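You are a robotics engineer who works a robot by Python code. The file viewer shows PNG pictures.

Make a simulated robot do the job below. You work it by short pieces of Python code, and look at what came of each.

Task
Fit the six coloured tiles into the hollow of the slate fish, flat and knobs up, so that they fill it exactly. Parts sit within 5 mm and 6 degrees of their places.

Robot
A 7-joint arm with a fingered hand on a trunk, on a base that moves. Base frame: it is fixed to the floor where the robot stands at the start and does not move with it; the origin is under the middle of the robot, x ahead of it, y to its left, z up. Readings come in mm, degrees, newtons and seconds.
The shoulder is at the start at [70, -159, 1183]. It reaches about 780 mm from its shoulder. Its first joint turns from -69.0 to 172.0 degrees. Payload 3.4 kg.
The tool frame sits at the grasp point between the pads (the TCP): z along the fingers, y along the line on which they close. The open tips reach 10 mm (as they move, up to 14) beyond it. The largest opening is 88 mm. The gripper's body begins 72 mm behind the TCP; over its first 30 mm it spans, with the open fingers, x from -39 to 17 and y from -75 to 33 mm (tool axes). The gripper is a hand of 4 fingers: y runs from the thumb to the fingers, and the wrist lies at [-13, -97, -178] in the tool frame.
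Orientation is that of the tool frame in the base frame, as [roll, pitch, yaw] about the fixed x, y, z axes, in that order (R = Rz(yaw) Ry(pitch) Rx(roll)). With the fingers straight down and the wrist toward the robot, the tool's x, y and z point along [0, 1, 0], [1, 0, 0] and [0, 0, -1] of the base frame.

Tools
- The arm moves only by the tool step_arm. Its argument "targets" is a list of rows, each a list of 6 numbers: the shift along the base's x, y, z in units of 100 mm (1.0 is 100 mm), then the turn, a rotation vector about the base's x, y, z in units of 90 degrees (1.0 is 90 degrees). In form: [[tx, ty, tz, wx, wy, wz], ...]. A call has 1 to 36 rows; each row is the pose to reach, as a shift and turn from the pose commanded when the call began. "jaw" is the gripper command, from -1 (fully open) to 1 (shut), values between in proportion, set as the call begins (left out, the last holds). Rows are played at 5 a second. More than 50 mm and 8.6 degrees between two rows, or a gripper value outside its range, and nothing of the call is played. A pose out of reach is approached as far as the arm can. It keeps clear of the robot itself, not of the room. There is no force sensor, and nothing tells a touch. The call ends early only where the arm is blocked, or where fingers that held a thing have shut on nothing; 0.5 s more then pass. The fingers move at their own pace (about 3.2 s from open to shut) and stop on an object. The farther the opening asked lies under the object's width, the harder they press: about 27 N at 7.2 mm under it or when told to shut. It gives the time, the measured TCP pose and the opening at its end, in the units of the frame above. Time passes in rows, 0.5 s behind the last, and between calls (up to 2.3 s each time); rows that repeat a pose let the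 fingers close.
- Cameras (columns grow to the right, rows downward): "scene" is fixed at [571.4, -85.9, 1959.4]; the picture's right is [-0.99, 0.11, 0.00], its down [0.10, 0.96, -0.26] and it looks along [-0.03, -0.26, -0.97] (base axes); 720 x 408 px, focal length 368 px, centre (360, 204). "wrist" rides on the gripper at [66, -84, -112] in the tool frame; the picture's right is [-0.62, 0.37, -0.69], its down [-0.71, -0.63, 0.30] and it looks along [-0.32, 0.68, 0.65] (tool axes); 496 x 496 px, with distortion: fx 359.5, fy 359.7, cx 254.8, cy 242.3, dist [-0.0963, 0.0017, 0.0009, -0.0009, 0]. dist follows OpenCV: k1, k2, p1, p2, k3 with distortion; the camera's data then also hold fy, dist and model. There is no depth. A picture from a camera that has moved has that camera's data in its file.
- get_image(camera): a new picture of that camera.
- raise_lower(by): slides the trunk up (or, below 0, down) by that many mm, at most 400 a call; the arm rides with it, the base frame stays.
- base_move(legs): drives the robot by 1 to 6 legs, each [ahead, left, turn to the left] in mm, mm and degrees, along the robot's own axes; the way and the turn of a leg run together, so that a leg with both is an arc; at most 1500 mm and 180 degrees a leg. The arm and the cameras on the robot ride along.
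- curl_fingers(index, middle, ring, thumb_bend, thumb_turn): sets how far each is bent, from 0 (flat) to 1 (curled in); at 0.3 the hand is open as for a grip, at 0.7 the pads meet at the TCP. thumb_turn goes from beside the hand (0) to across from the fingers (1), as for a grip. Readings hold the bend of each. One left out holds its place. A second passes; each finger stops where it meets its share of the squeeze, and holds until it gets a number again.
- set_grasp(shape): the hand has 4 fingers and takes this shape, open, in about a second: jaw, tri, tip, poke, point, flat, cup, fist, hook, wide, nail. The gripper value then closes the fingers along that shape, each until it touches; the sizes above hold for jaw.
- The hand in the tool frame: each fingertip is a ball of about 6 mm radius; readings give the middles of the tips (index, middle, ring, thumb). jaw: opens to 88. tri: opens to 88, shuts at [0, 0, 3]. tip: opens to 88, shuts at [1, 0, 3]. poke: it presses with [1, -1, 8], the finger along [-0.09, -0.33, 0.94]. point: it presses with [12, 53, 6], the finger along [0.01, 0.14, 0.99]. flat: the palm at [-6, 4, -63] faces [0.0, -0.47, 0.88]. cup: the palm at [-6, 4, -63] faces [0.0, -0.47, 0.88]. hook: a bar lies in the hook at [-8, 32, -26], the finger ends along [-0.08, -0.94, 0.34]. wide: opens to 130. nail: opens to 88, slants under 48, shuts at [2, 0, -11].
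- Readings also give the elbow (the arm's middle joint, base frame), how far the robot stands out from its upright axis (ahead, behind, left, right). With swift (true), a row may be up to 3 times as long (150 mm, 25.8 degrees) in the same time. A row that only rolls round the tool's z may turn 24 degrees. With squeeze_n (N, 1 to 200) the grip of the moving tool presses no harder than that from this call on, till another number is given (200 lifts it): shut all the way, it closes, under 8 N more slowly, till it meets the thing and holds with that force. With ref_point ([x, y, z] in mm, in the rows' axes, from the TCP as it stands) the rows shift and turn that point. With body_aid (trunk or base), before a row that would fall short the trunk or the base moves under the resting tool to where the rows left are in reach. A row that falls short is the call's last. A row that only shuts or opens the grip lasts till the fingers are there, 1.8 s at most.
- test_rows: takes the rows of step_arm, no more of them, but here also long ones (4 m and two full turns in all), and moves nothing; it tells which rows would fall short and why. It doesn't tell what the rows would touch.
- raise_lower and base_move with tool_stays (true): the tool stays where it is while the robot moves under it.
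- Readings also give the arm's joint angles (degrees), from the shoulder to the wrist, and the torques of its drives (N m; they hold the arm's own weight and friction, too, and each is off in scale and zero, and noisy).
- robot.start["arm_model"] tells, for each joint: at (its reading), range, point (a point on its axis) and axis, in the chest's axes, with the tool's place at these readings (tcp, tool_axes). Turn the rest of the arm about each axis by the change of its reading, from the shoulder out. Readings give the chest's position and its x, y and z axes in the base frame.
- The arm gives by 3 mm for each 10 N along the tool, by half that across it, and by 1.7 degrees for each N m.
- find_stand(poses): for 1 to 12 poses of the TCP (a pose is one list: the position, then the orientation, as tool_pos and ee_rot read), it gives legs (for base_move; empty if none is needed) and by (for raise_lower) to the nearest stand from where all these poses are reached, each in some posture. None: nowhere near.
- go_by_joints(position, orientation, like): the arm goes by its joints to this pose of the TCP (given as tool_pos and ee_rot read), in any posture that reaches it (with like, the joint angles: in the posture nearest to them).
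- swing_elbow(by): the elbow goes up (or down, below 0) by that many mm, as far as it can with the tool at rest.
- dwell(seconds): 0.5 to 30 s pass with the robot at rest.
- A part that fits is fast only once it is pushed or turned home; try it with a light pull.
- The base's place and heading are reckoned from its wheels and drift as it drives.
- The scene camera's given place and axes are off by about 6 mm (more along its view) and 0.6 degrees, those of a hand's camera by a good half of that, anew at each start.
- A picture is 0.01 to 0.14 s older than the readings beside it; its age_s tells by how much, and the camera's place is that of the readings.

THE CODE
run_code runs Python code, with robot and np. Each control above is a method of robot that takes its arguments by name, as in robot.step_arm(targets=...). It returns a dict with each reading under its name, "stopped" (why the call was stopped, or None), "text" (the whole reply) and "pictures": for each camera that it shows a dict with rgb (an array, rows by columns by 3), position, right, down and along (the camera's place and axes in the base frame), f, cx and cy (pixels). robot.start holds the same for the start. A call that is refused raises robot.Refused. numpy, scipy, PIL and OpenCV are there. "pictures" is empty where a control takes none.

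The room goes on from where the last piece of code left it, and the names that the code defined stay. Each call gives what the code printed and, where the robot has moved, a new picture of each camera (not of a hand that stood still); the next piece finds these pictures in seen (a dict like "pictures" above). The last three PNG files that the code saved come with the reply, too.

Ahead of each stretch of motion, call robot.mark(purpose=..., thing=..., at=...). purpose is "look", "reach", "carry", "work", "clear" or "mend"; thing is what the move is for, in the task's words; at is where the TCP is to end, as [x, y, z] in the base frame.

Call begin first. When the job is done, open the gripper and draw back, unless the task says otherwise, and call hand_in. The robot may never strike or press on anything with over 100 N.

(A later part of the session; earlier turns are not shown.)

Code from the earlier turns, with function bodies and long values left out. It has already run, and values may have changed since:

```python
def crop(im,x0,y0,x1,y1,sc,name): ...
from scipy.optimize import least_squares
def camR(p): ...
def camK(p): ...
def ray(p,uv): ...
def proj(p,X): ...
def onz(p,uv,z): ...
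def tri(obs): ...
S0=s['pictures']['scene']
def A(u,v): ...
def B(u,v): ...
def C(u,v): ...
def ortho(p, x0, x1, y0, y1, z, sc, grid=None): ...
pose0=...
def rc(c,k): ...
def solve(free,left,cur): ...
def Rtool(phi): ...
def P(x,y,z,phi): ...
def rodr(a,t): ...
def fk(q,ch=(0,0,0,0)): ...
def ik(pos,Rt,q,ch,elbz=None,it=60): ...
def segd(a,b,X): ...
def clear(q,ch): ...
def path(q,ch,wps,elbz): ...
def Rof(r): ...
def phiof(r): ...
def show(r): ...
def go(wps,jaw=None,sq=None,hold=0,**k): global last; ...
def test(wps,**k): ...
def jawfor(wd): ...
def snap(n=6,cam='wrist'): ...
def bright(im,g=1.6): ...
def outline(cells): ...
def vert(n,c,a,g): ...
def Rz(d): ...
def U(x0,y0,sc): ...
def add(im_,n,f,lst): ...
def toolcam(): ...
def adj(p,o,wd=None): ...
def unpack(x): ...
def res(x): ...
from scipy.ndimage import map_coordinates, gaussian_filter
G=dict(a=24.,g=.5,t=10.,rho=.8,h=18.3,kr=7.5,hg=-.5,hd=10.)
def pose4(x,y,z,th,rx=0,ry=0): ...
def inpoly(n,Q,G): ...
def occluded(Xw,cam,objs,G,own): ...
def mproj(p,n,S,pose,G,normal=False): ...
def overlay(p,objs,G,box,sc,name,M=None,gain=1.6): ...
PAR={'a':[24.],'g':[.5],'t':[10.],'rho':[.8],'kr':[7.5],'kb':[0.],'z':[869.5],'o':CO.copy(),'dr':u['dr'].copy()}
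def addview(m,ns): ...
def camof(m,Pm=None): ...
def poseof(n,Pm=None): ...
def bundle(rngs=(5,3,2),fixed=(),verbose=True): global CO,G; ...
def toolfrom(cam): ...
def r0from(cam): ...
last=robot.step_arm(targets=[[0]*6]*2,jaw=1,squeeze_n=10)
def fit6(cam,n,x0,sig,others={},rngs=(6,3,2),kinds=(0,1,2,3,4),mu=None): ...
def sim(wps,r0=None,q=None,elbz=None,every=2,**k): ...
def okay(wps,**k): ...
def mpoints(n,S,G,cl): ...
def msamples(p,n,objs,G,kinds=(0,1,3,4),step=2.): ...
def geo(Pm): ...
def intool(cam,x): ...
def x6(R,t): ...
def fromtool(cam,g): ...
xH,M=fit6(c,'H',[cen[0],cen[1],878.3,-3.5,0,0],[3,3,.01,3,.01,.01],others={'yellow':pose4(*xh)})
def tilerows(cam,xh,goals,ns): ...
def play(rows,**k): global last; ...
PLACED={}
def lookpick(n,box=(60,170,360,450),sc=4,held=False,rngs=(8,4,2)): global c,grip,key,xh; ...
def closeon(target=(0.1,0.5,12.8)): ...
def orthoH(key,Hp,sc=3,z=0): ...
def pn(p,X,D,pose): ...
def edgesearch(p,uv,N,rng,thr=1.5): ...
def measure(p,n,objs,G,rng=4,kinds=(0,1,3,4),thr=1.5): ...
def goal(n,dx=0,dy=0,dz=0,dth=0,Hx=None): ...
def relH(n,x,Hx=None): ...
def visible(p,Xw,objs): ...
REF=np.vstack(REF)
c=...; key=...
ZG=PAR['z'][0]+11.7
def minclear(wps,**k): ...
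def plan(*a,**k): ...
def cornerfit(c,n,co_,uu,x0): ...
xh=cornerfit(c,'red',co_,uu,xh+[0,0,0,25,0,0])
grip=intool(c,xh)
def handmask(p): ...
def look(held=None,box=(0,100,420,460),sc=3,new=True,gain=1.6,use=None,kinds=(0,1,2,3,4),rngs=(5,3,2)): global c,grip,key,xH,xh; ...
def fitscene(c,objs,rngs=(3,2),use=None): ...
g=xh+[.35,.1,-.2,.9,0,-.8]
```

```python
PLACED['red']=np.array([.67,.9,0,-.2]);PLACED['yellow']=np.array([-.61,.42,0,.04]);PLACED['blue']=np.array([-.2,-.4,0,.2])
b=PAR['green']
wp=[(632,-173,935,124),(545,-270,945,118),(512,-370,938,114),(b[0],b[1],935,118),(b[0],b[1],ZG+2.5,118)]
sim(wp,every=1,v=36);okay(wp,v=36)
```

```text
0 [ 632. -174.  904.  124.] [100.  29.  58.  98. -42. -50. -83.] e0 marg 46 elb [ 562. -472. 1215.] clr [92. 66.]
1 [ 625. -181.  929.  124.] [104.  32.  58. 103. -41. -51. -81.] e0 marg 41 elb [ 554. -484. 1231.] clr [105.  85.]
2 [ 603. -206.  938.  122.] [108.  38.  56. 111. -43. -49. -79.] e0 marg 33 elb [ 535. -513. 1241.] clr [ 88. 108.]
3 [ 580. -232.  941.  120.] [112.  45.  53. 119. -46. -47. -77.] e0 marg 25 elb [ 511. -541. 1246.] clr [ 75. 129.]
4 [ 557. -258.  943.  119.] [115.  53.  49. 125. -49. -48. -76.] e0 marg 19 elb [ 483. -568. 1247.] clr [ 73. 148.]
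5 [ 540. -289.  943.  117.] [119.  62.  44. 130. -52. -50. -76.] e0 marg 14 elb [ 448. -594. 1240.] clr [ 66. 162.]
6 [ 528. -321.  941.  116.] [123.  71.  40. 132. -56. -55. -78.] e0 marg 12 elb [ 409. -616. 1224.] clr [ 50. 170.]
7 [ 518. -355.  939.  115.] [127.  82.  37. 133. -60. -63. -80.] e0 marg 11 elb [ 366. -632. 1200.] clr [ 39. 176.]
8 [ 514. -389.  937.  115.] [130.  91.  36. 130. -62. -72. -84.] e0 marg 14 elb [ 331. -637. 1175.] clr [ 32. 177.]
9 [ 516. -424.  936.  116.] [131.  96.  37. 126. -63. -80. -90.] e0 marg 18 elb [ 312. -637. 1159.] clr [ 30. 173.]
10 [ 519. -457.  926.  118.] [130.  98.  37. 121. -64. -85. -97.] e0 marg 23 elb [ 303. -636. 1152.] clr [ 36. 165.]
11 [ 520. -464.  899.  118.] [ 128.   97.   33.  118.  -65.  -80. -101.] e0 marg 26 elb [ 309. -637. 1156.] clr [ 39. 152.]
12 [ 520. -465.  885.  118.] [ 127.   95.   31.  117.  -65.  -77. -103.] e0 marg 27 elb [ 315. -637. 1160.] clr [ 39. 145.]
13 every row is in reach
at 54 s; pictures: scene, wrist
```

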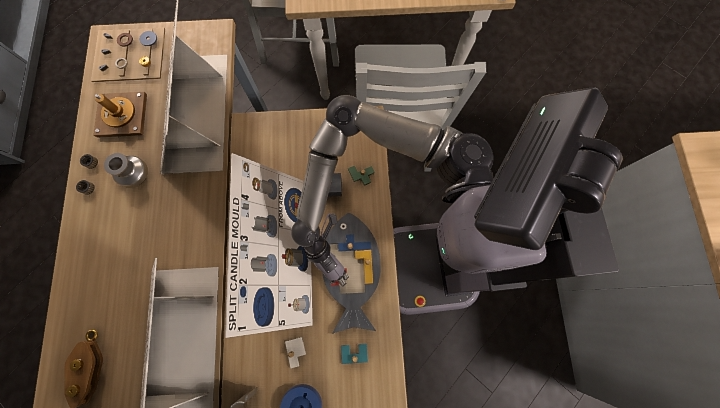

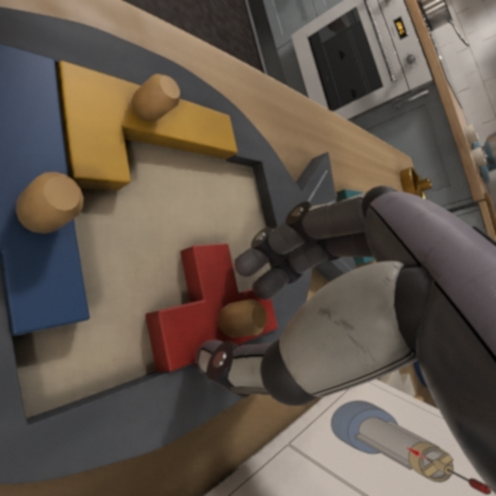

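```python
PIN=np.array([[616,-432,z] for z in np.linspace(900,1022,10)])
wp=[(632,-173,938,124),(540,-270,942,116),(500,-375,930,110),(508,-440,930,114),(b[0],b[1],925,118),(b[0],b[1],ZG+2.5,118)]
if minclear(wp,v=34)>30 and okay(wp,v=34,r0=r0from(c)):
    robot.mark(purpose='reach',thing='green tile',at=[b[0],b[1],ZG])
    print(plan(wp,v=34,blend=.45)[1][-4:])
    go(wp,r0=r0from(c),v=34,blend=.45)
    lookpick('green')
```

```text
clear [36.61 65.02] [10  0] margin 9.011235143580194
14 every row is in reach
[[ 506.81 -426.35  929.7   113.3 ]
 [ 515.99 -456.59  922.61  116.75]
 [ 519.52 -464.42  898.66  117.97]
 [ 519.6  -464.6   885.49  118.  ]]
stopped None | t 57.8 pos [519.8, -464.1, 885.1] rot [180.0, -0.2, -152.1] phi 117.9 w 31.7
 q [126.9, 94.1, 31.3, 116.7, -64.4, -76.8, -102.7] elb [316.8, -639.5, 1162.0] chest [236.3, -201.2, 1183.6] 
 tq [3.14, -5.41, 5.01, 0.65, 0.46, -0.06, 0.02] tips [[7.2, 21.8, 3.1], [-8.0, 22.1, 3.3], [-20.6, -6.2, -47.2], [0.4, -22.5, 3.1]] [0.56, 0.55, 0.95, 0.57, 1.0]
noise 1.61 [array([ 501.3, -571.2,  996.5]), array([ 501.3, -571.2,  996.5])]
green [ 519.22 -464.7   871.38   18.46   -0.01   -0.04] +- [0.12 0.28 0.35 0.22 0.15 0.15] n 121 medres 0.34
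knob base in tool [-0.1   0.72 13.81]
at 58 s; pictures: scene, wrist, a.png
```

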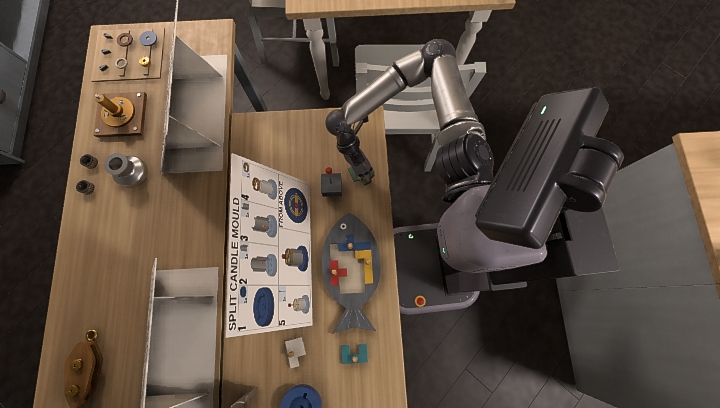

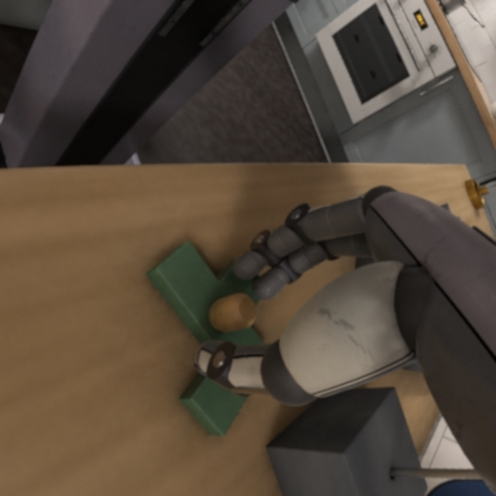

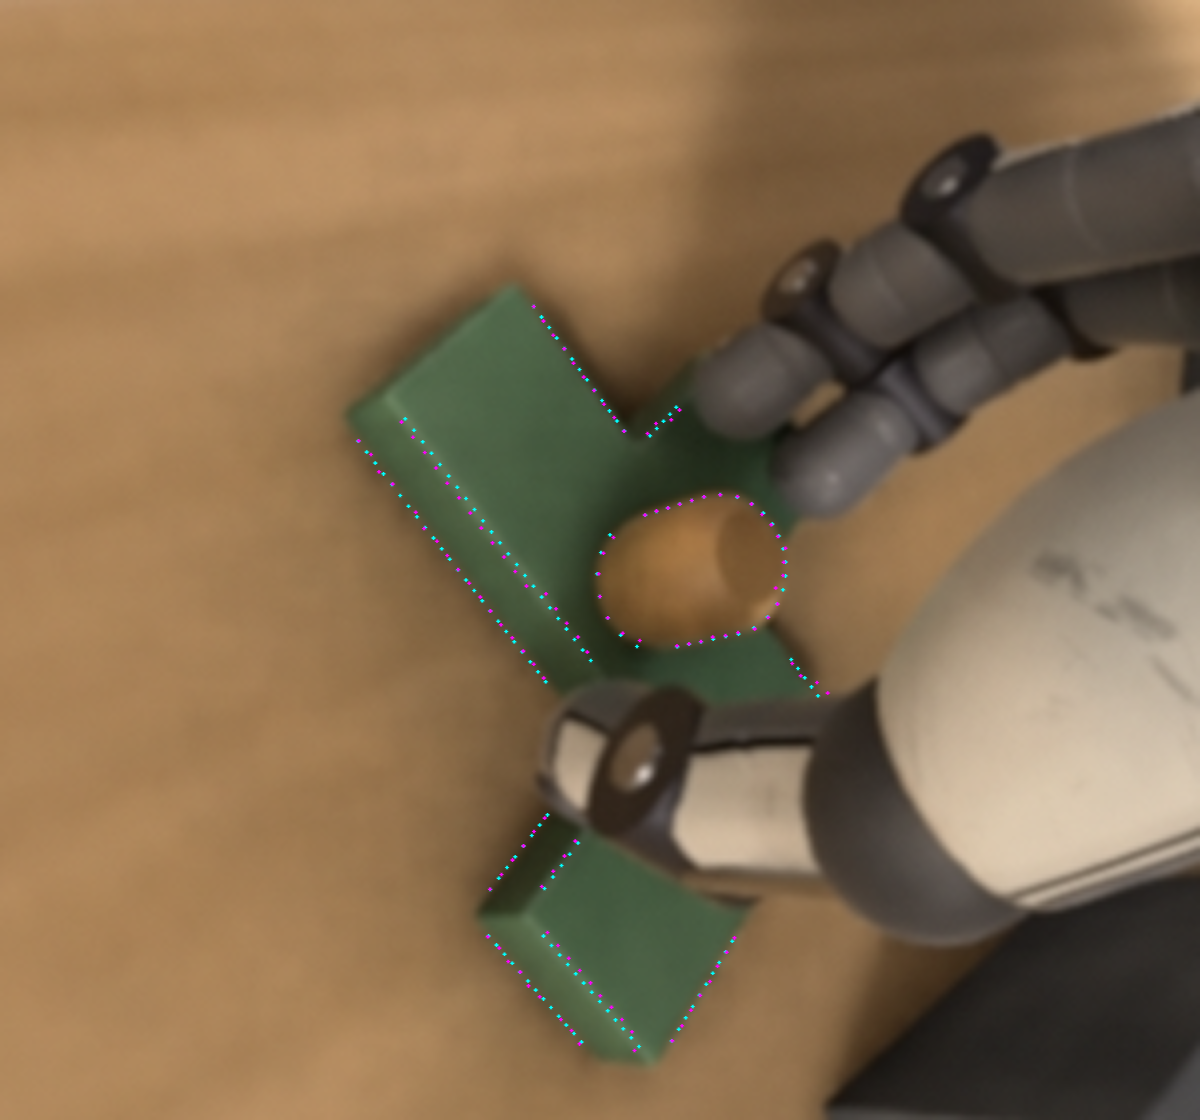

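```python
def occluded(Xw,cam,objs,G,own):
    d=cam-Xw;d/=np.linalg.norm(d,axis=1,keepdims=True);ts=np.arange(1.5,60,1.);Q=Xw[:,None]+d[:,None]*ts[None,:,None];oc=np.zeros(len(Xw),bool);ok_=oc.copy()
    for n,(R,t) in objs.items():
        L=(Q-t)@R
        if n=='H': oc|=((~inpoly(n,L[...,:2],G))&(L[...,2]<-.2)&(np.abs(L[...,0])<85)&(np.abs(L[...,1])<120)).any(1)
        else:
            m=(L[...,2]<0)&(L[...,2]>-G['t']);Lm=L[m][:,:2];ins=np.ones(len(Lm),bool);e=G['g']+(.1 if n==own else -.3)
            for sx in(-e,e):
                for sy in(-e,e):ins&=inpoly(n,Lm+[sx,sy],G)
            m[m]=ins;oc|=m.any(1)
            kk=((np.hypot(L[...,0],L[...,1])<G['kr']+1.5)&(L[...,2]>0)&(L[...,2]<G['h']+.5)).any(1)
            if n==own: ok_|=kk
            else: oc|=kk
    return oc,ok_
def closeon(target=(0.5,-.3,11.7),w=7):
    R,t=toolfrom(c);d=R@(grip[1]-np.array(target));print('shift',d)
    play([list(d/100)+[0,0,0]]*2,jaw=jawfor(w),squeeze_n=10)
xh,M=fit6(c,'green',xh,[3,3,1,3,.15,.15],rngs=(3,2),kinds=(0,1,3,4));grip=intool(c,xh);print(grip[1])
closeon()
lookpick('green',held=True,rngs=(5,3,2))
```

```text
green [ 519.16 -464.85  871.55   18.46   -0.02   -0.05] +- [0.09 0.23 0.29 0.18 0.15 0.14] n 97 medres 0.20
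[ 0.02  0.61 13.64]
shift [-0.    1.03 -1.94]
stopped None | t 58.8 pos [519.6, -465.9, 883.5] rot [180.0, -0.2, -152.1] phi 117.9 w 11.0
 q [126.7, 93.9, 31.1, 116.6, -64.4, -76.3, -102.9] elb [317.7, -637.2, 1161.0] chest [236.4, -201.2, 1183.6] 
 tq [3.87, -5.51, 4.87, 0.75, 0.51, -0.04, 0.01] tips [[7.1, 10.1, 2.6], [-7.4, 10.2, 3.1], [-20.8, -6.0, -48.3], [0.4, -11.5, 1.9]] [0.67, 0.67, 0.96, 0.65, 1.0]
noise 1.26 [array([ 500.6, -570.1,  995.7]), array([ 500.6, -570.1,  995.7])]
green [ 518.17 -464.07  872.76   17.64   -0.43   -0.38] +- [0.14 0.23 0.3  0.36 0.74 0.47] n 134 medres 0.25
knob base in tool [ 0.46  0.51 11.62]
at 59 s; pictures: scene, wrist, a.png
```

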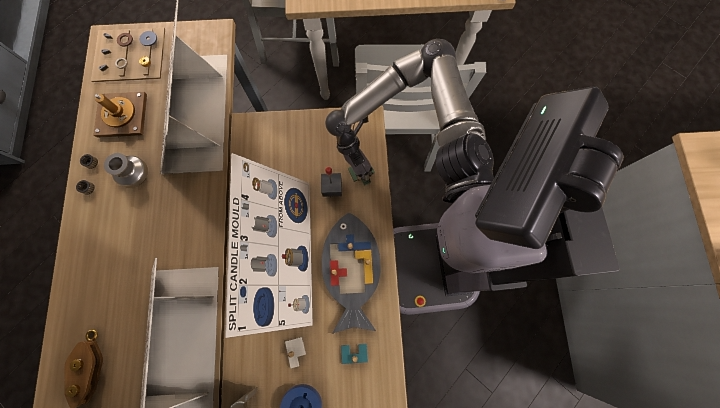

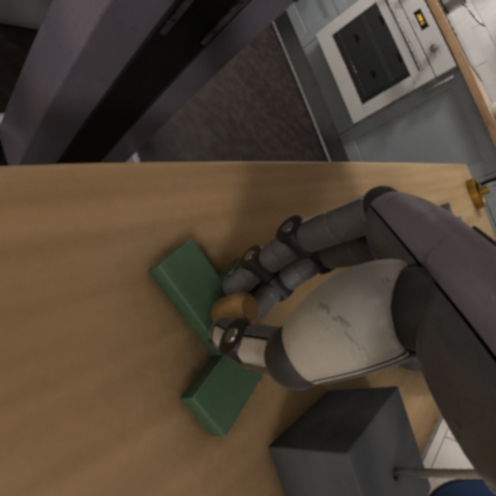

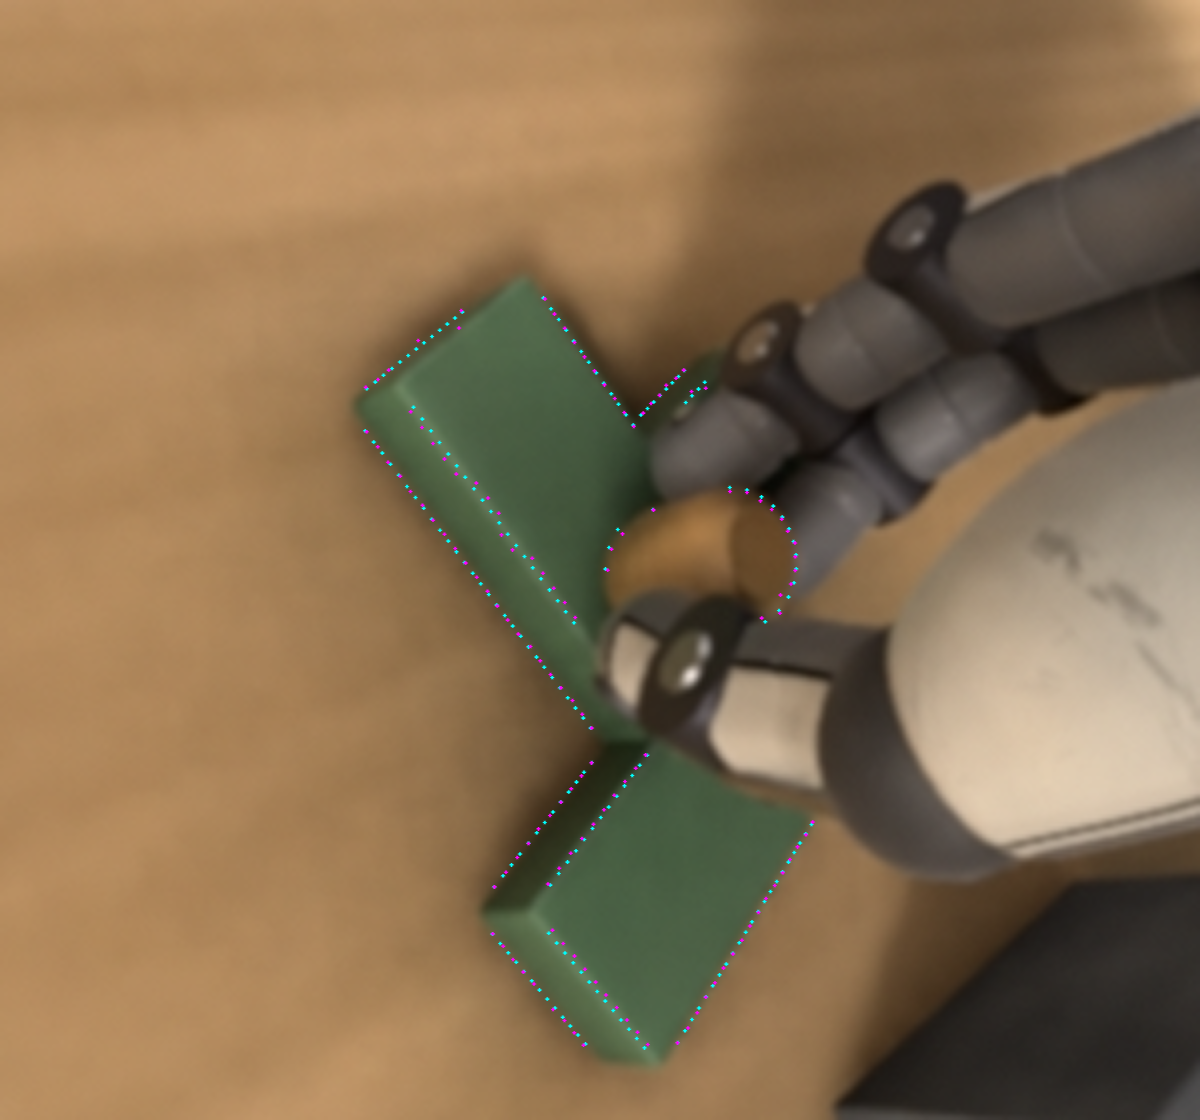

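```python
g=goal('green');ph=phiof(r0from(c))+(g[3]-xh[3]);print(g,ph)
wp=[(518,-465,928,118),(506,-435,934,113),(502,-370,936,108),(560,-275,945,102),(g[0],g[1],945,ph),(g[0],g[1],924,ph)]
if minclear(wp,v=34)>30 and okay(wp,v=34,r0=r0from(c)):
    robot.mark(purpose='carry',thing='green tile',at=[g[0],g[1],892])
    go(wp,r0=r0from(c),v=34)
    look('green',box=(40,170,340,470),sc=4.2)
```

```text
[ 607.58 -218.67  880.02   -3.47    0.      0.  ] 96.82045037561085
clear [38.08 92.82] [ 2 11] margin 8.899909694294394
12 every row is in reach
stopped None | t 61.8 pos [609.6, -219.0, 924.0] rot [179.9, -0.2, -173.0] phi 97.0 w 10.5
 q [112.8, 43.7, 47.4, 119.2, -53.1, -30.5, -53.9] elb [512.2, -537.1, 1250.9] chest [236.5, -201.0, 1183.4] 
 tq [8.99, -1.47, 4.78, -0.18, 0.21, 0.35, 0.0] tips [[7.1, 10.1, 2.6], [-7.4, 10.2, 3.1], [-21.6, -3.0, -54.5], [0.4, -11.5, 1.9]] [0.67, 0.67, 1.0, 0.65, 1.0]
noise 1.73 [array([ 553.1, -310.9, 1037.1]), array([ 553.1, -310.9, 1037.1])]
H [ 584.25 -192.94  879.95   -3.47   -0.06   -0.05] +- [0.04 0.05 0.09 0.04 0.05 0.09] n 431 medres 0.14
green [ 607.43 -218.15  914.31   -2.12   -1.29   -0.84] +- [0.14 0.16 0.24 0.31 0.68 0.37] n 141 medres 0.22
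   HELD rel [ 0.66  0.24 32.31  1.36 -1.18 -0.86] in tool [ 0.24  0.37 11.46]
   rel yellow [-0.64  0.42  0.15] n 125
   rel blue [-0.18 -0.34  0.16] n 74
   rel red [ 0.67  0.8  -0.12] n 11
at 62 s; pictures: scene, wrist, a.png
```

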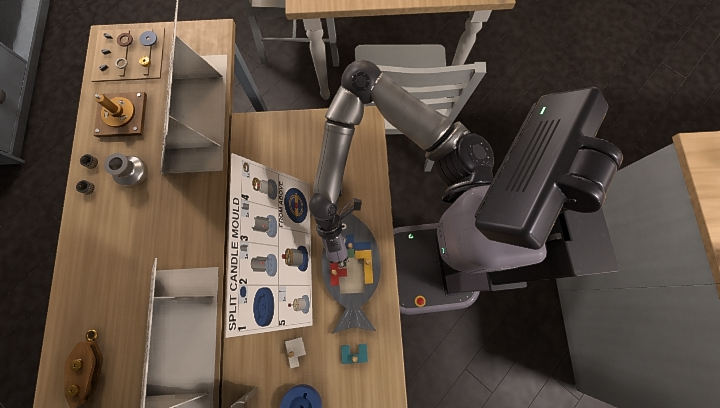

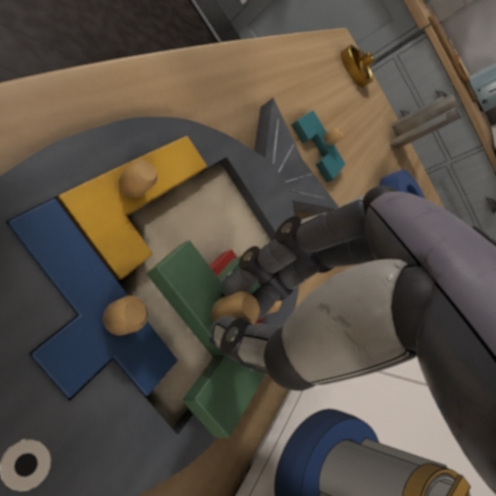

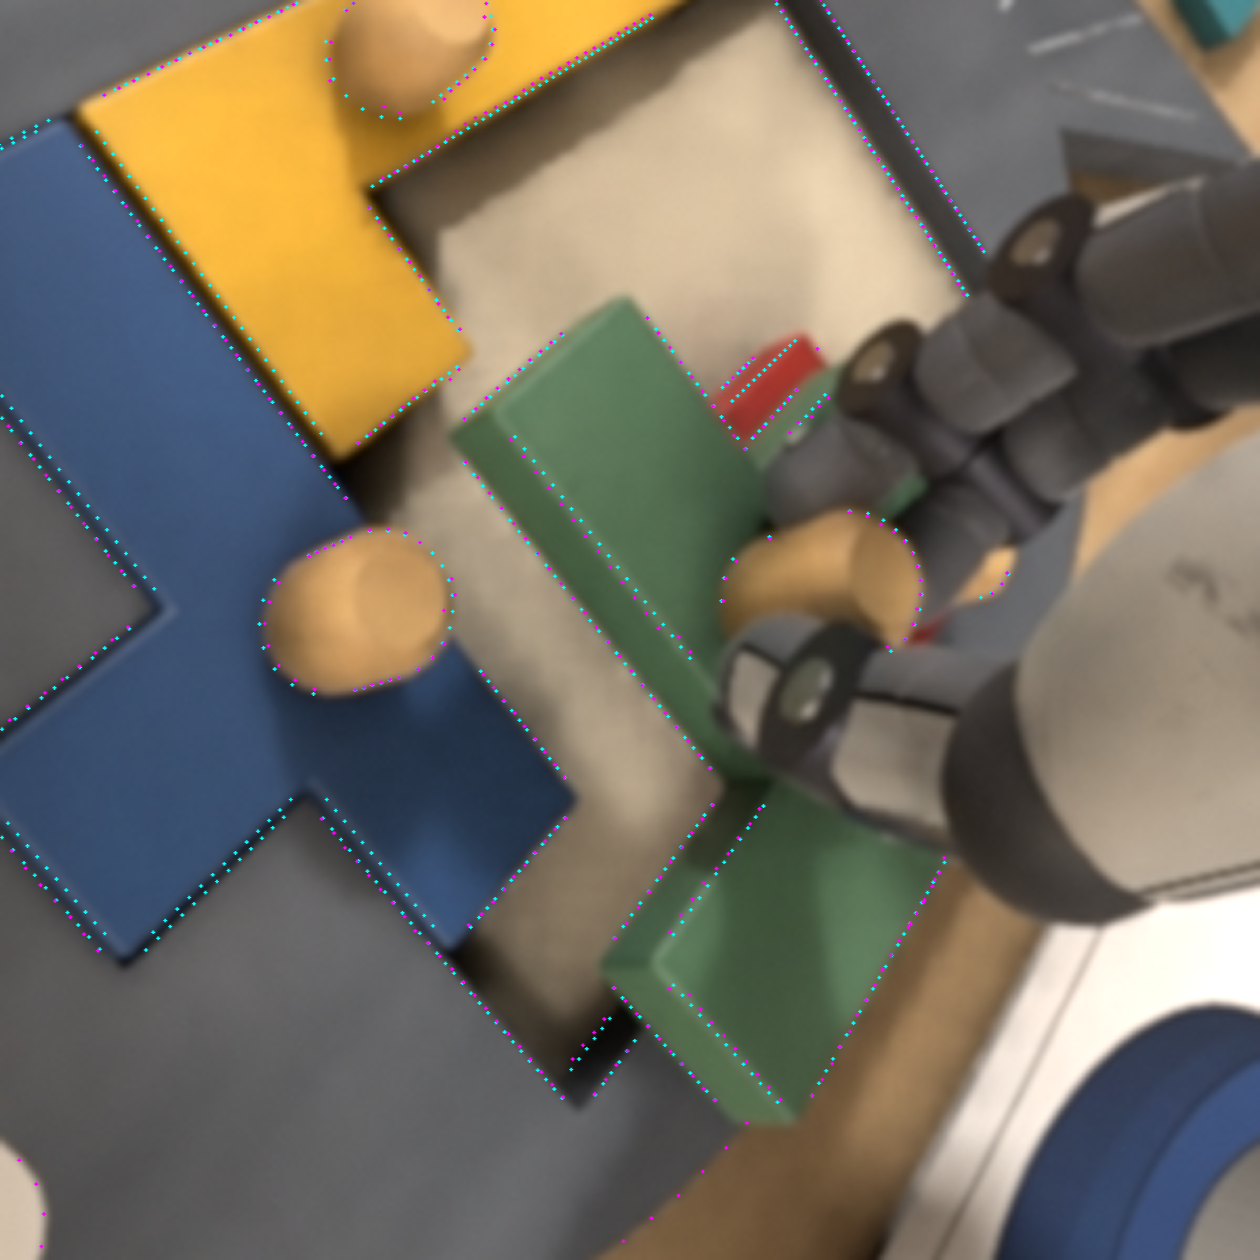

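```python
kt=key
play(tilerows(c,xh,[goal('green',-.1,.4,16,Hx=xH),goal('green',-.1,.4,11.8,Hx=xH)],[2,1]))
look('green',box=(40,170,340,470),sc=4.2)
```

```text
shift [ -0.59  -0.07 -20.53] turn [ 1.24  0.78 -1.36]
stopped None | t 62.8 pos [608.6, -218.2, 904.8] rot [178.8, -0.9, -174.3] phi 95.7 w 10.5
 q [109.1, 43.5, 46.9, 117.7, -53.1, -27.9, -55.4] elb [519.1, -534.7, 1238.9] chest [236.6, -200.9, 1183.4] 
 tq [8.63, -1.57, 5.1, -0.16, 0.34, 0.34, 0.04] tips [[7.1, 10.1, 2.6], [-7.4, 10.2, 3.1], [-21.6, -3.0, -54.5], [0.4, -11.5, 1.9]] [0.67, 0.67, 1.0, 0.65, 1.0]
noise 5.99 [array([ 552.9, -311. , 1014.1]), array([ 552.9, -311. , 1014.1])]
H [ 584.06 -192.71  878.58   -3.39   -0.06   -0.04] +- [0.04 0.06 0.09 0.04 0.05 0.08] n 423 medres 0.21
green [ 607.34 -217.2   892.28   -2.98    0.47   -0.06] +- [0.15 0.18 0.25 0.32 0.65 0.38] n 127 medres 0.20
   HELD rel [ 0.67  0.94 11.66  0.4   0.53  0.01] in tool [ 0.29  0.32 11.4 ]
   rel yellow [-0.64  0.42  0.1 ] n 122
   rel blue [-0.28 -0.56 -0.12] n 74
   rel red [0.68 0.96 0.02] n 24
at 63 s; pictures: scene, wrist, a.png
```

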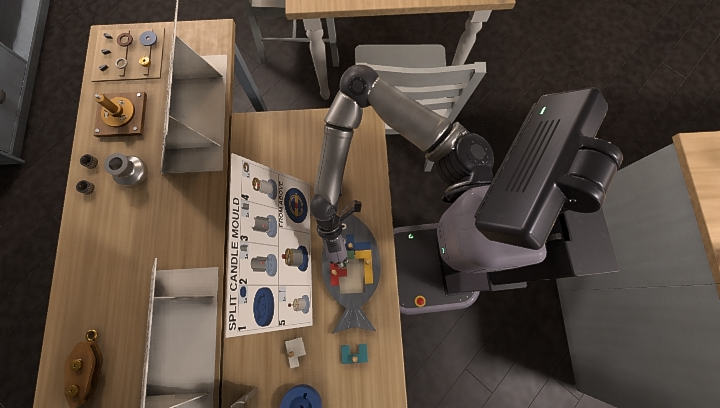

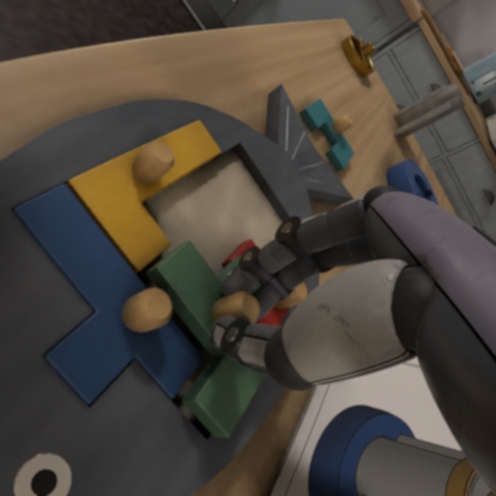

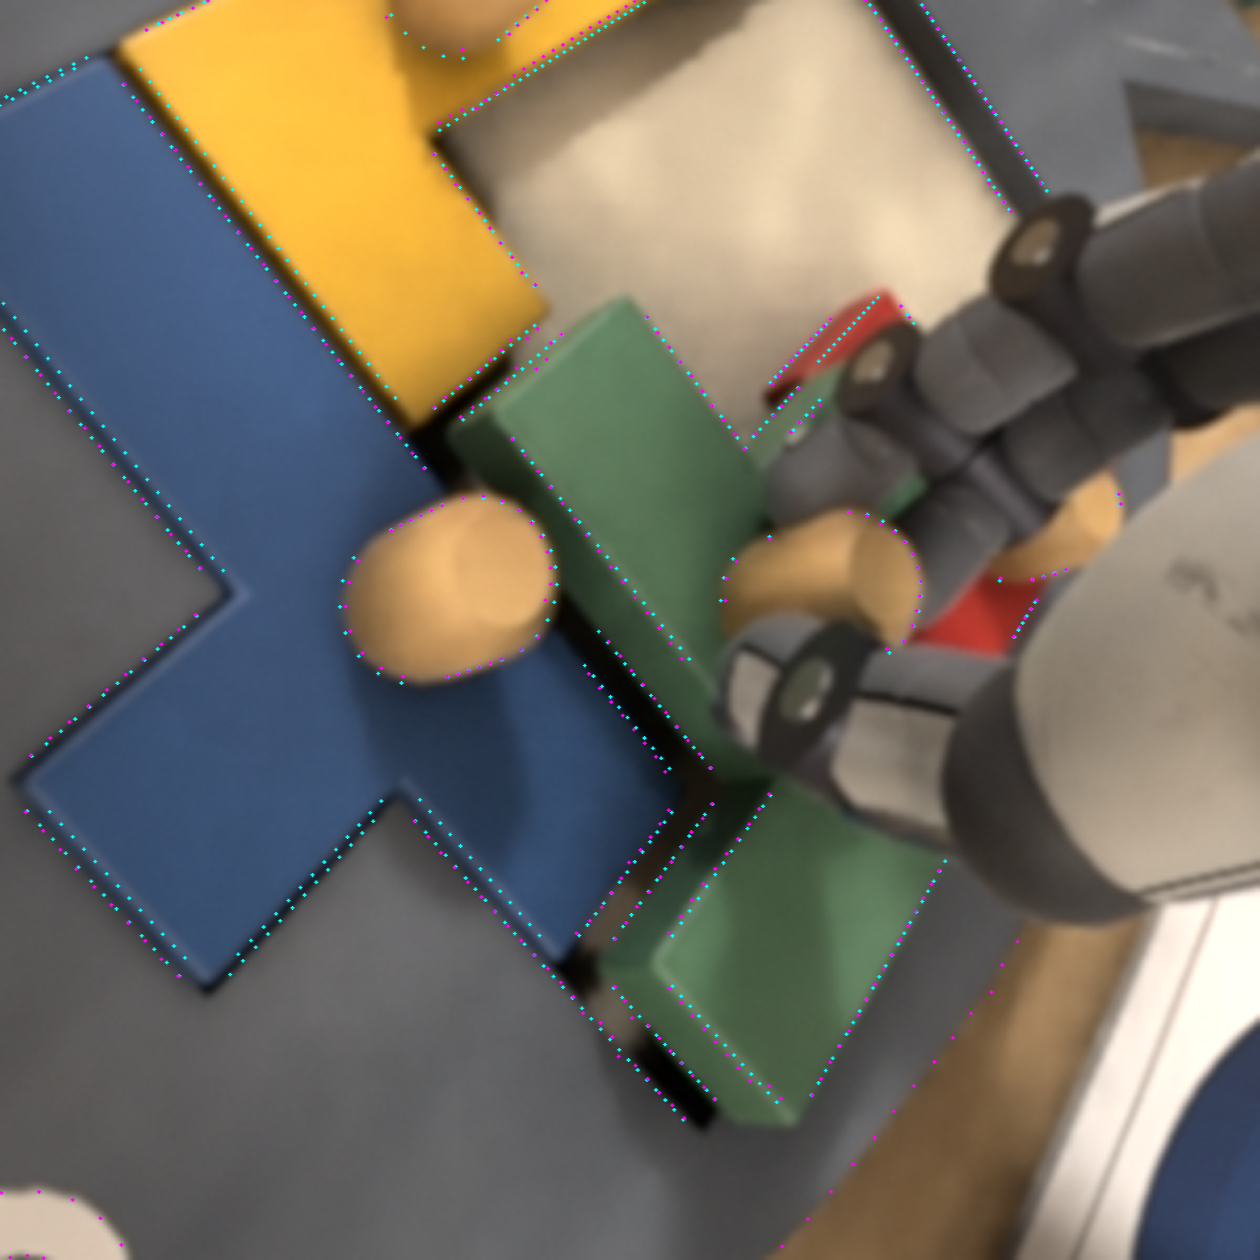

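```python
play(tilerows(c,xh,[goal('green',-.2,.2,10.8,Hx=xH),goal('green',-.1,.1,5,Hx=xH),goal('green',.2,-.5,.3,Hx=xH)],[1,2,2]))
look('green',box=(40,170,340,470),sc=4.2,kinds=(0,1,3,4))
```

```text
shift [ -0.54  -1.32 -11.35] turn [-0.53  0.03 -0.4 ]
stopped None | t 64.5 pos [607.1, -219.3, 892.5] rot [179.2, -1.0, -174.9] phi 95.1 w 9.7
 q [108.2, 42.7, 45.6, 117.3, -54.0, -26.1, -55.0] elb [520.8, -534.9, 1231.5] chest [236.6, -200.8, 1183.3] 
 tq [8.5, -0.81, 4.83, 0.18, 0.34, 0.19, 0.01] tips [[7.1, 10.1, 2.6], [-7.4, 10.2, 3.1], [-21.6, -3.0, -54.5], [-0.6, -9.5, 1.3]] [0.67, 0.67, 1.0, 0.65, 1.0]
noise 1.47 [array([ 550. , -310.6, 1003.4]), array([ 550. , -310.6, 1003.4])]
H [ 583.49 -192.38  878.67   -3.56   -0.04    0.01] +- [0.04 0.06 0.09 0.04 0.05 0.08] n 388 medres 0.18
green [ 605.19 -218.15  880.86   -3.57    0.03    0.12] +- [0.23 0.37 0.41 0.61 1.07 0.64] n 33 medres 0.10
   HELD rel [-0.77 -0.35  0.18 -0.01  0.06  0.12] in tool [ 0.36  0.44 11.38]
   rel yellow [-0.65  0.4   0.13] n 121
   rel blue [-0.25 -0.49 -0.02] n 60
   rel red [ 0.65  0.95 -0.05] n 6
at 65 s; pictures: scene, wrist, a.png
```

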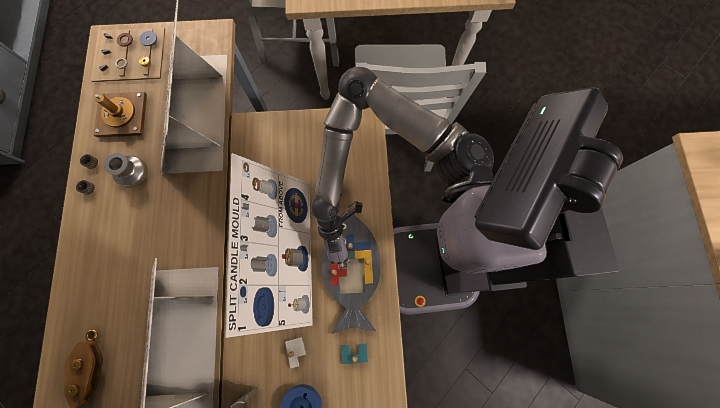

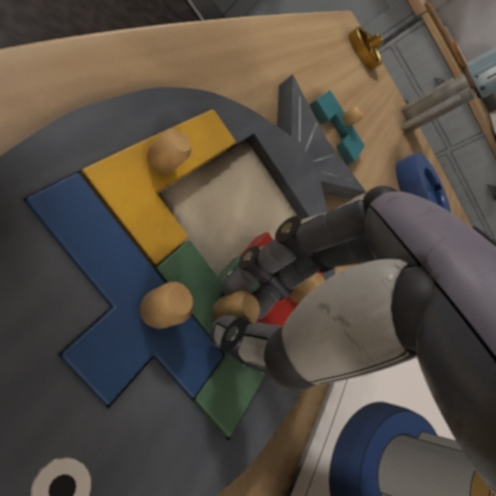

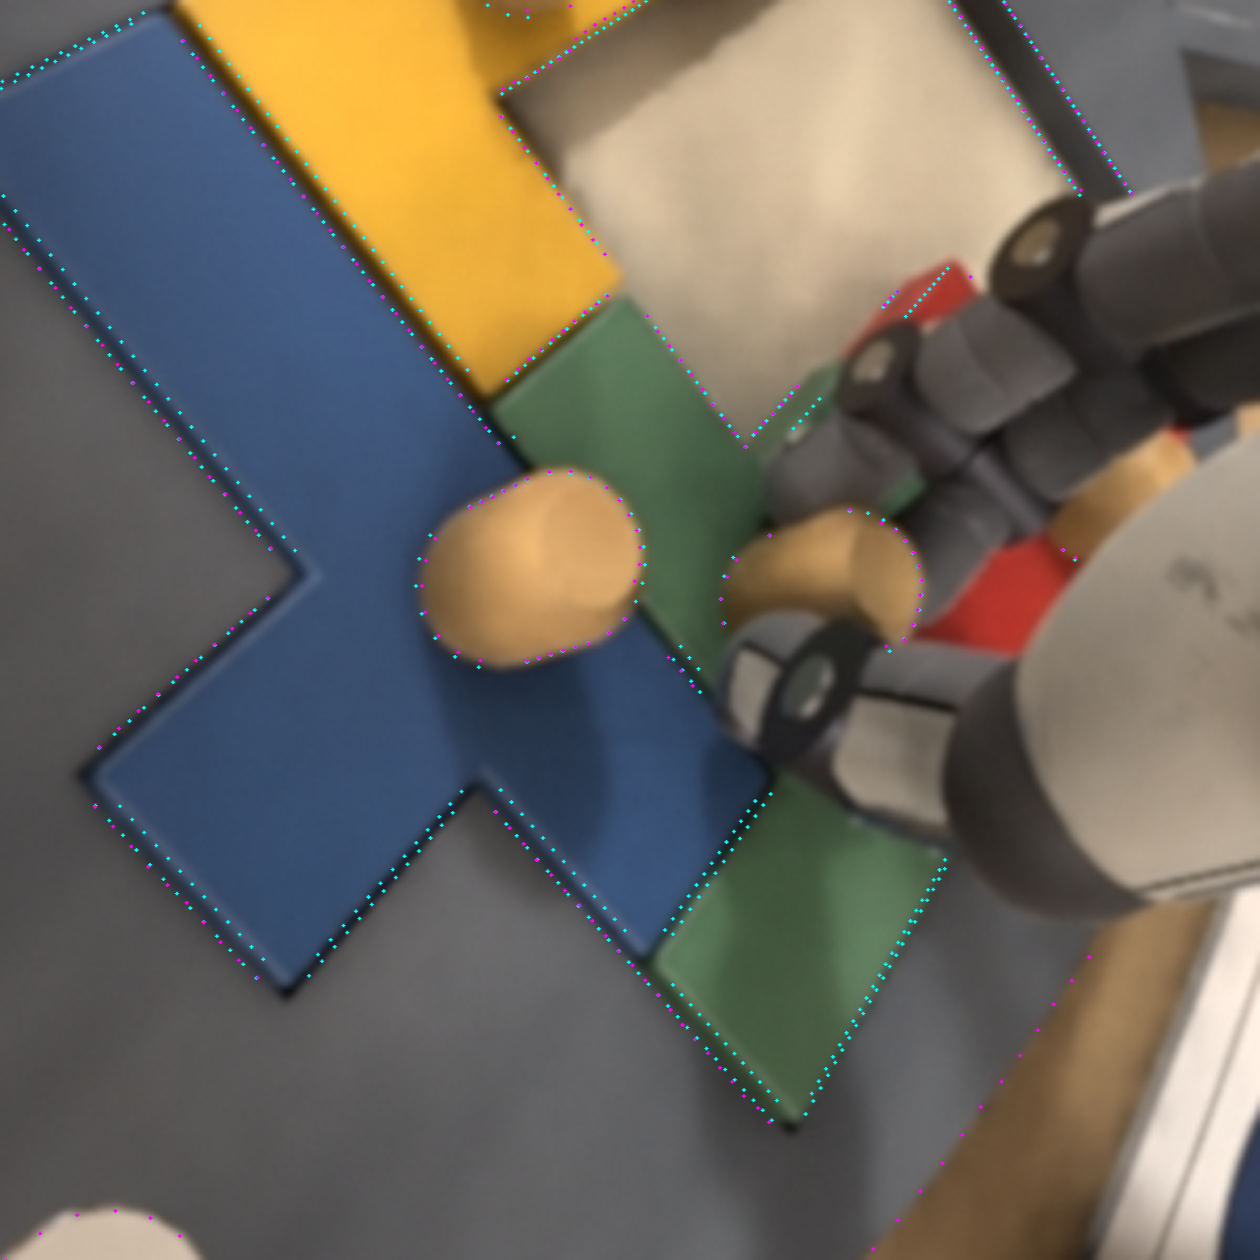

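```python
play(tilerows(c,xh,[goal('green',.7,-.45,0.1,Hx=xH)],[1]))
robot.mark(purpose='clear',thing='green tile',at=last['tool_pos'])
play([[0]*6],jaw=jawfor(29))
PLACED['green']=np.array([.4,-.4,0,0])
look(None,box=(40,60,440,470),sc=3,use=['yellow','blue','red'])
# teal from the views on the way
PAR['teal']=np.array([600.,63,-2]);PAR['white']=np.array([773.,33,10])
ov=[]
for n in('teal','white','green','blue','yellow','red'):
    v=pose0[n];x,M=fit6(S0,n,[v[0],v[1],871.3,v[2],0,0],[3,3,.01,5,.01,.01],rngs=(2,1.5,1.5),kinds=(0,1));print('   ',n,'diff',PAR[n]-x[[0,1,3]]);ov.append((n,x))
x,M=fit6(S0,'H',[586,-197,878,-3.5,0,0],[3,3,.01,5,.01,.01],rngs=(2,1.5,1.5));print(PAR['H'][:3]-x[[0,1,3]])
overlay(S0,{n:pose4(*x) for n,x in ov[:2]},G,(275,325,385,380),10,'b.png',gain=1)
for kk in(kt,key):
    x,M=fit6(camof(kk),'teal',[602,64,872,-2,0,0],[3,3,.7,5,.1,.1],rngs=(5,3,2),kinds=(0,1,3,4))
overlay(c,{'teal':pose4(*x)},G,(290,70,400,180),7,'c.png',[M])
```

```text
shift [ 1.44 -0.18 -0.08] turn [-0.07 -0.11  0.01]
stopped None | t 65.1 pos [607.8, -220.1, 891.8] rot [179.2, -1.0, -174.9] phi 95.1 w 9.7
 q [108.1, 42.7, 45.9, 117.0, -53.8, -26.5, -55.2] elb [520.8, -534.9, 1231.5] chest [236.5, -200.7, 1183.3] 
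 tq [8.86, -1.1, 5.29, -0.55, 0.38, 0.14, 0.0] tips [[7.1, 10.1, 2.6], [-7.4, 10.2, 3.1], [-21.6, -3.0, -54.5], [-0.6, -9.5, 1.3]] [0.66, 0.67, 1.0, 0.65, 1.0]
stopped None | t 66.4 pos [607.7, -220.3, 891.3] rot [179.2, -1.0, -174.9] phi 95.1 w 28.4
 q [108.1, 42.6, 45.8, 117.0, -53.9, -26.4, -55.2] elb [520.8, -534.9, 1231.5] chest [236.5, -200.9, 1183.4] 
 tq [8.87, -1.42, 4.95, -0.2, 0.3, 0.24, 0.01] tips [[6.6, 20.3, 3.0], [-7.2, 19.6, 3.7], [-21.1, -6.5, -48.0], [0.4, -21.4, 1.6]] [0.57, 0.57, 0.96, 0.57, 1.0]
noise 4.5 [array([ 552.6, -310.9, 1003.6]), array([ 552.6, -310.9, 1003.6])]
H [ 584.67 -192.4   878.98   -3.5    -0.01    0.04] +- [0.04 0.06 0.09 0.04 0.05 0.07] n 399 medres 0.21
   rel yellow [-0.64  0.37  0.16] n 115
   rel blue [-0.26 -0.48 -0.01] n 65
   rel red [ 0.84  1.06 -0.55] n 20
   rel green [ 0.51 -0.26  0.  ] n 54
teal [602.86  62.71 871.3   -2.37  -0.    -0.  ] +- [0.37 0.34 0.01 0.79 0.01 0.01] n 123 medres 0.17
    teal diff [-2.86  0.29  0.37]
white [774.9   31.85 871.3    9.16   0.    -0.  ] +- [0.31 0.37 0.01 0.77 0.01 0.01] n 99 medres 0.06
    white diff [-1.9   1.15  0.84]
green [ 522.48 -471.53  871.3    19.01   -0.     -0.  ] +- [0.44 0.43 0.01 0.84 0.01 0.01] n 113 medres 0.22
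    green diff [-2.87  6.94 -0.45]
blue [ 733.97 -658.68  871.3    35.14   -0.     -0.  ] +- [0.52 0.43 0.01 0.69 0.01 0.01] n 116 medres 0.15
    blue diff [-5.59  7.54 -0.6 ]
yellow [ 609.65 -591.69  871.3     3.53    0.      0.  ] +- [0.46 0.48 0.01 0.9  0.01 0.01] n 121 medres 0.21
    yellow diff [-4.52 12.1  -0.45]
red [ 845.62 -642.93  871.3   -19.47   -0.     -0.  ] +- [0.38 0.55 0.01 0.96 0.01 0.01] n 98 medres 0.10
    red diff [-5.94  6.62 -0.39]
H [ 587.85 -197.37  878.     -3.34    0.     -0.  ] +- [1.   0.34 0.01 0.57 0.01 0.01] n 74 medres 0.16
[-2.8   4.15 -0.13]
teal [601.96  65.02 872.67  -2.65   0.    -0.01] +- [0.19 0.97 0.44 0.44 0.1  0.1 ] n 148 medres 0.14
teal [602.    63.83 872.34  -2.53   0.01   0.  ] +- [0.19 1.07 0.37 0.45 0.1  0.1 ] n 148 medres 0.15
at 66 s; pictures: scene, wrist, a.png, b.png, c.png
```

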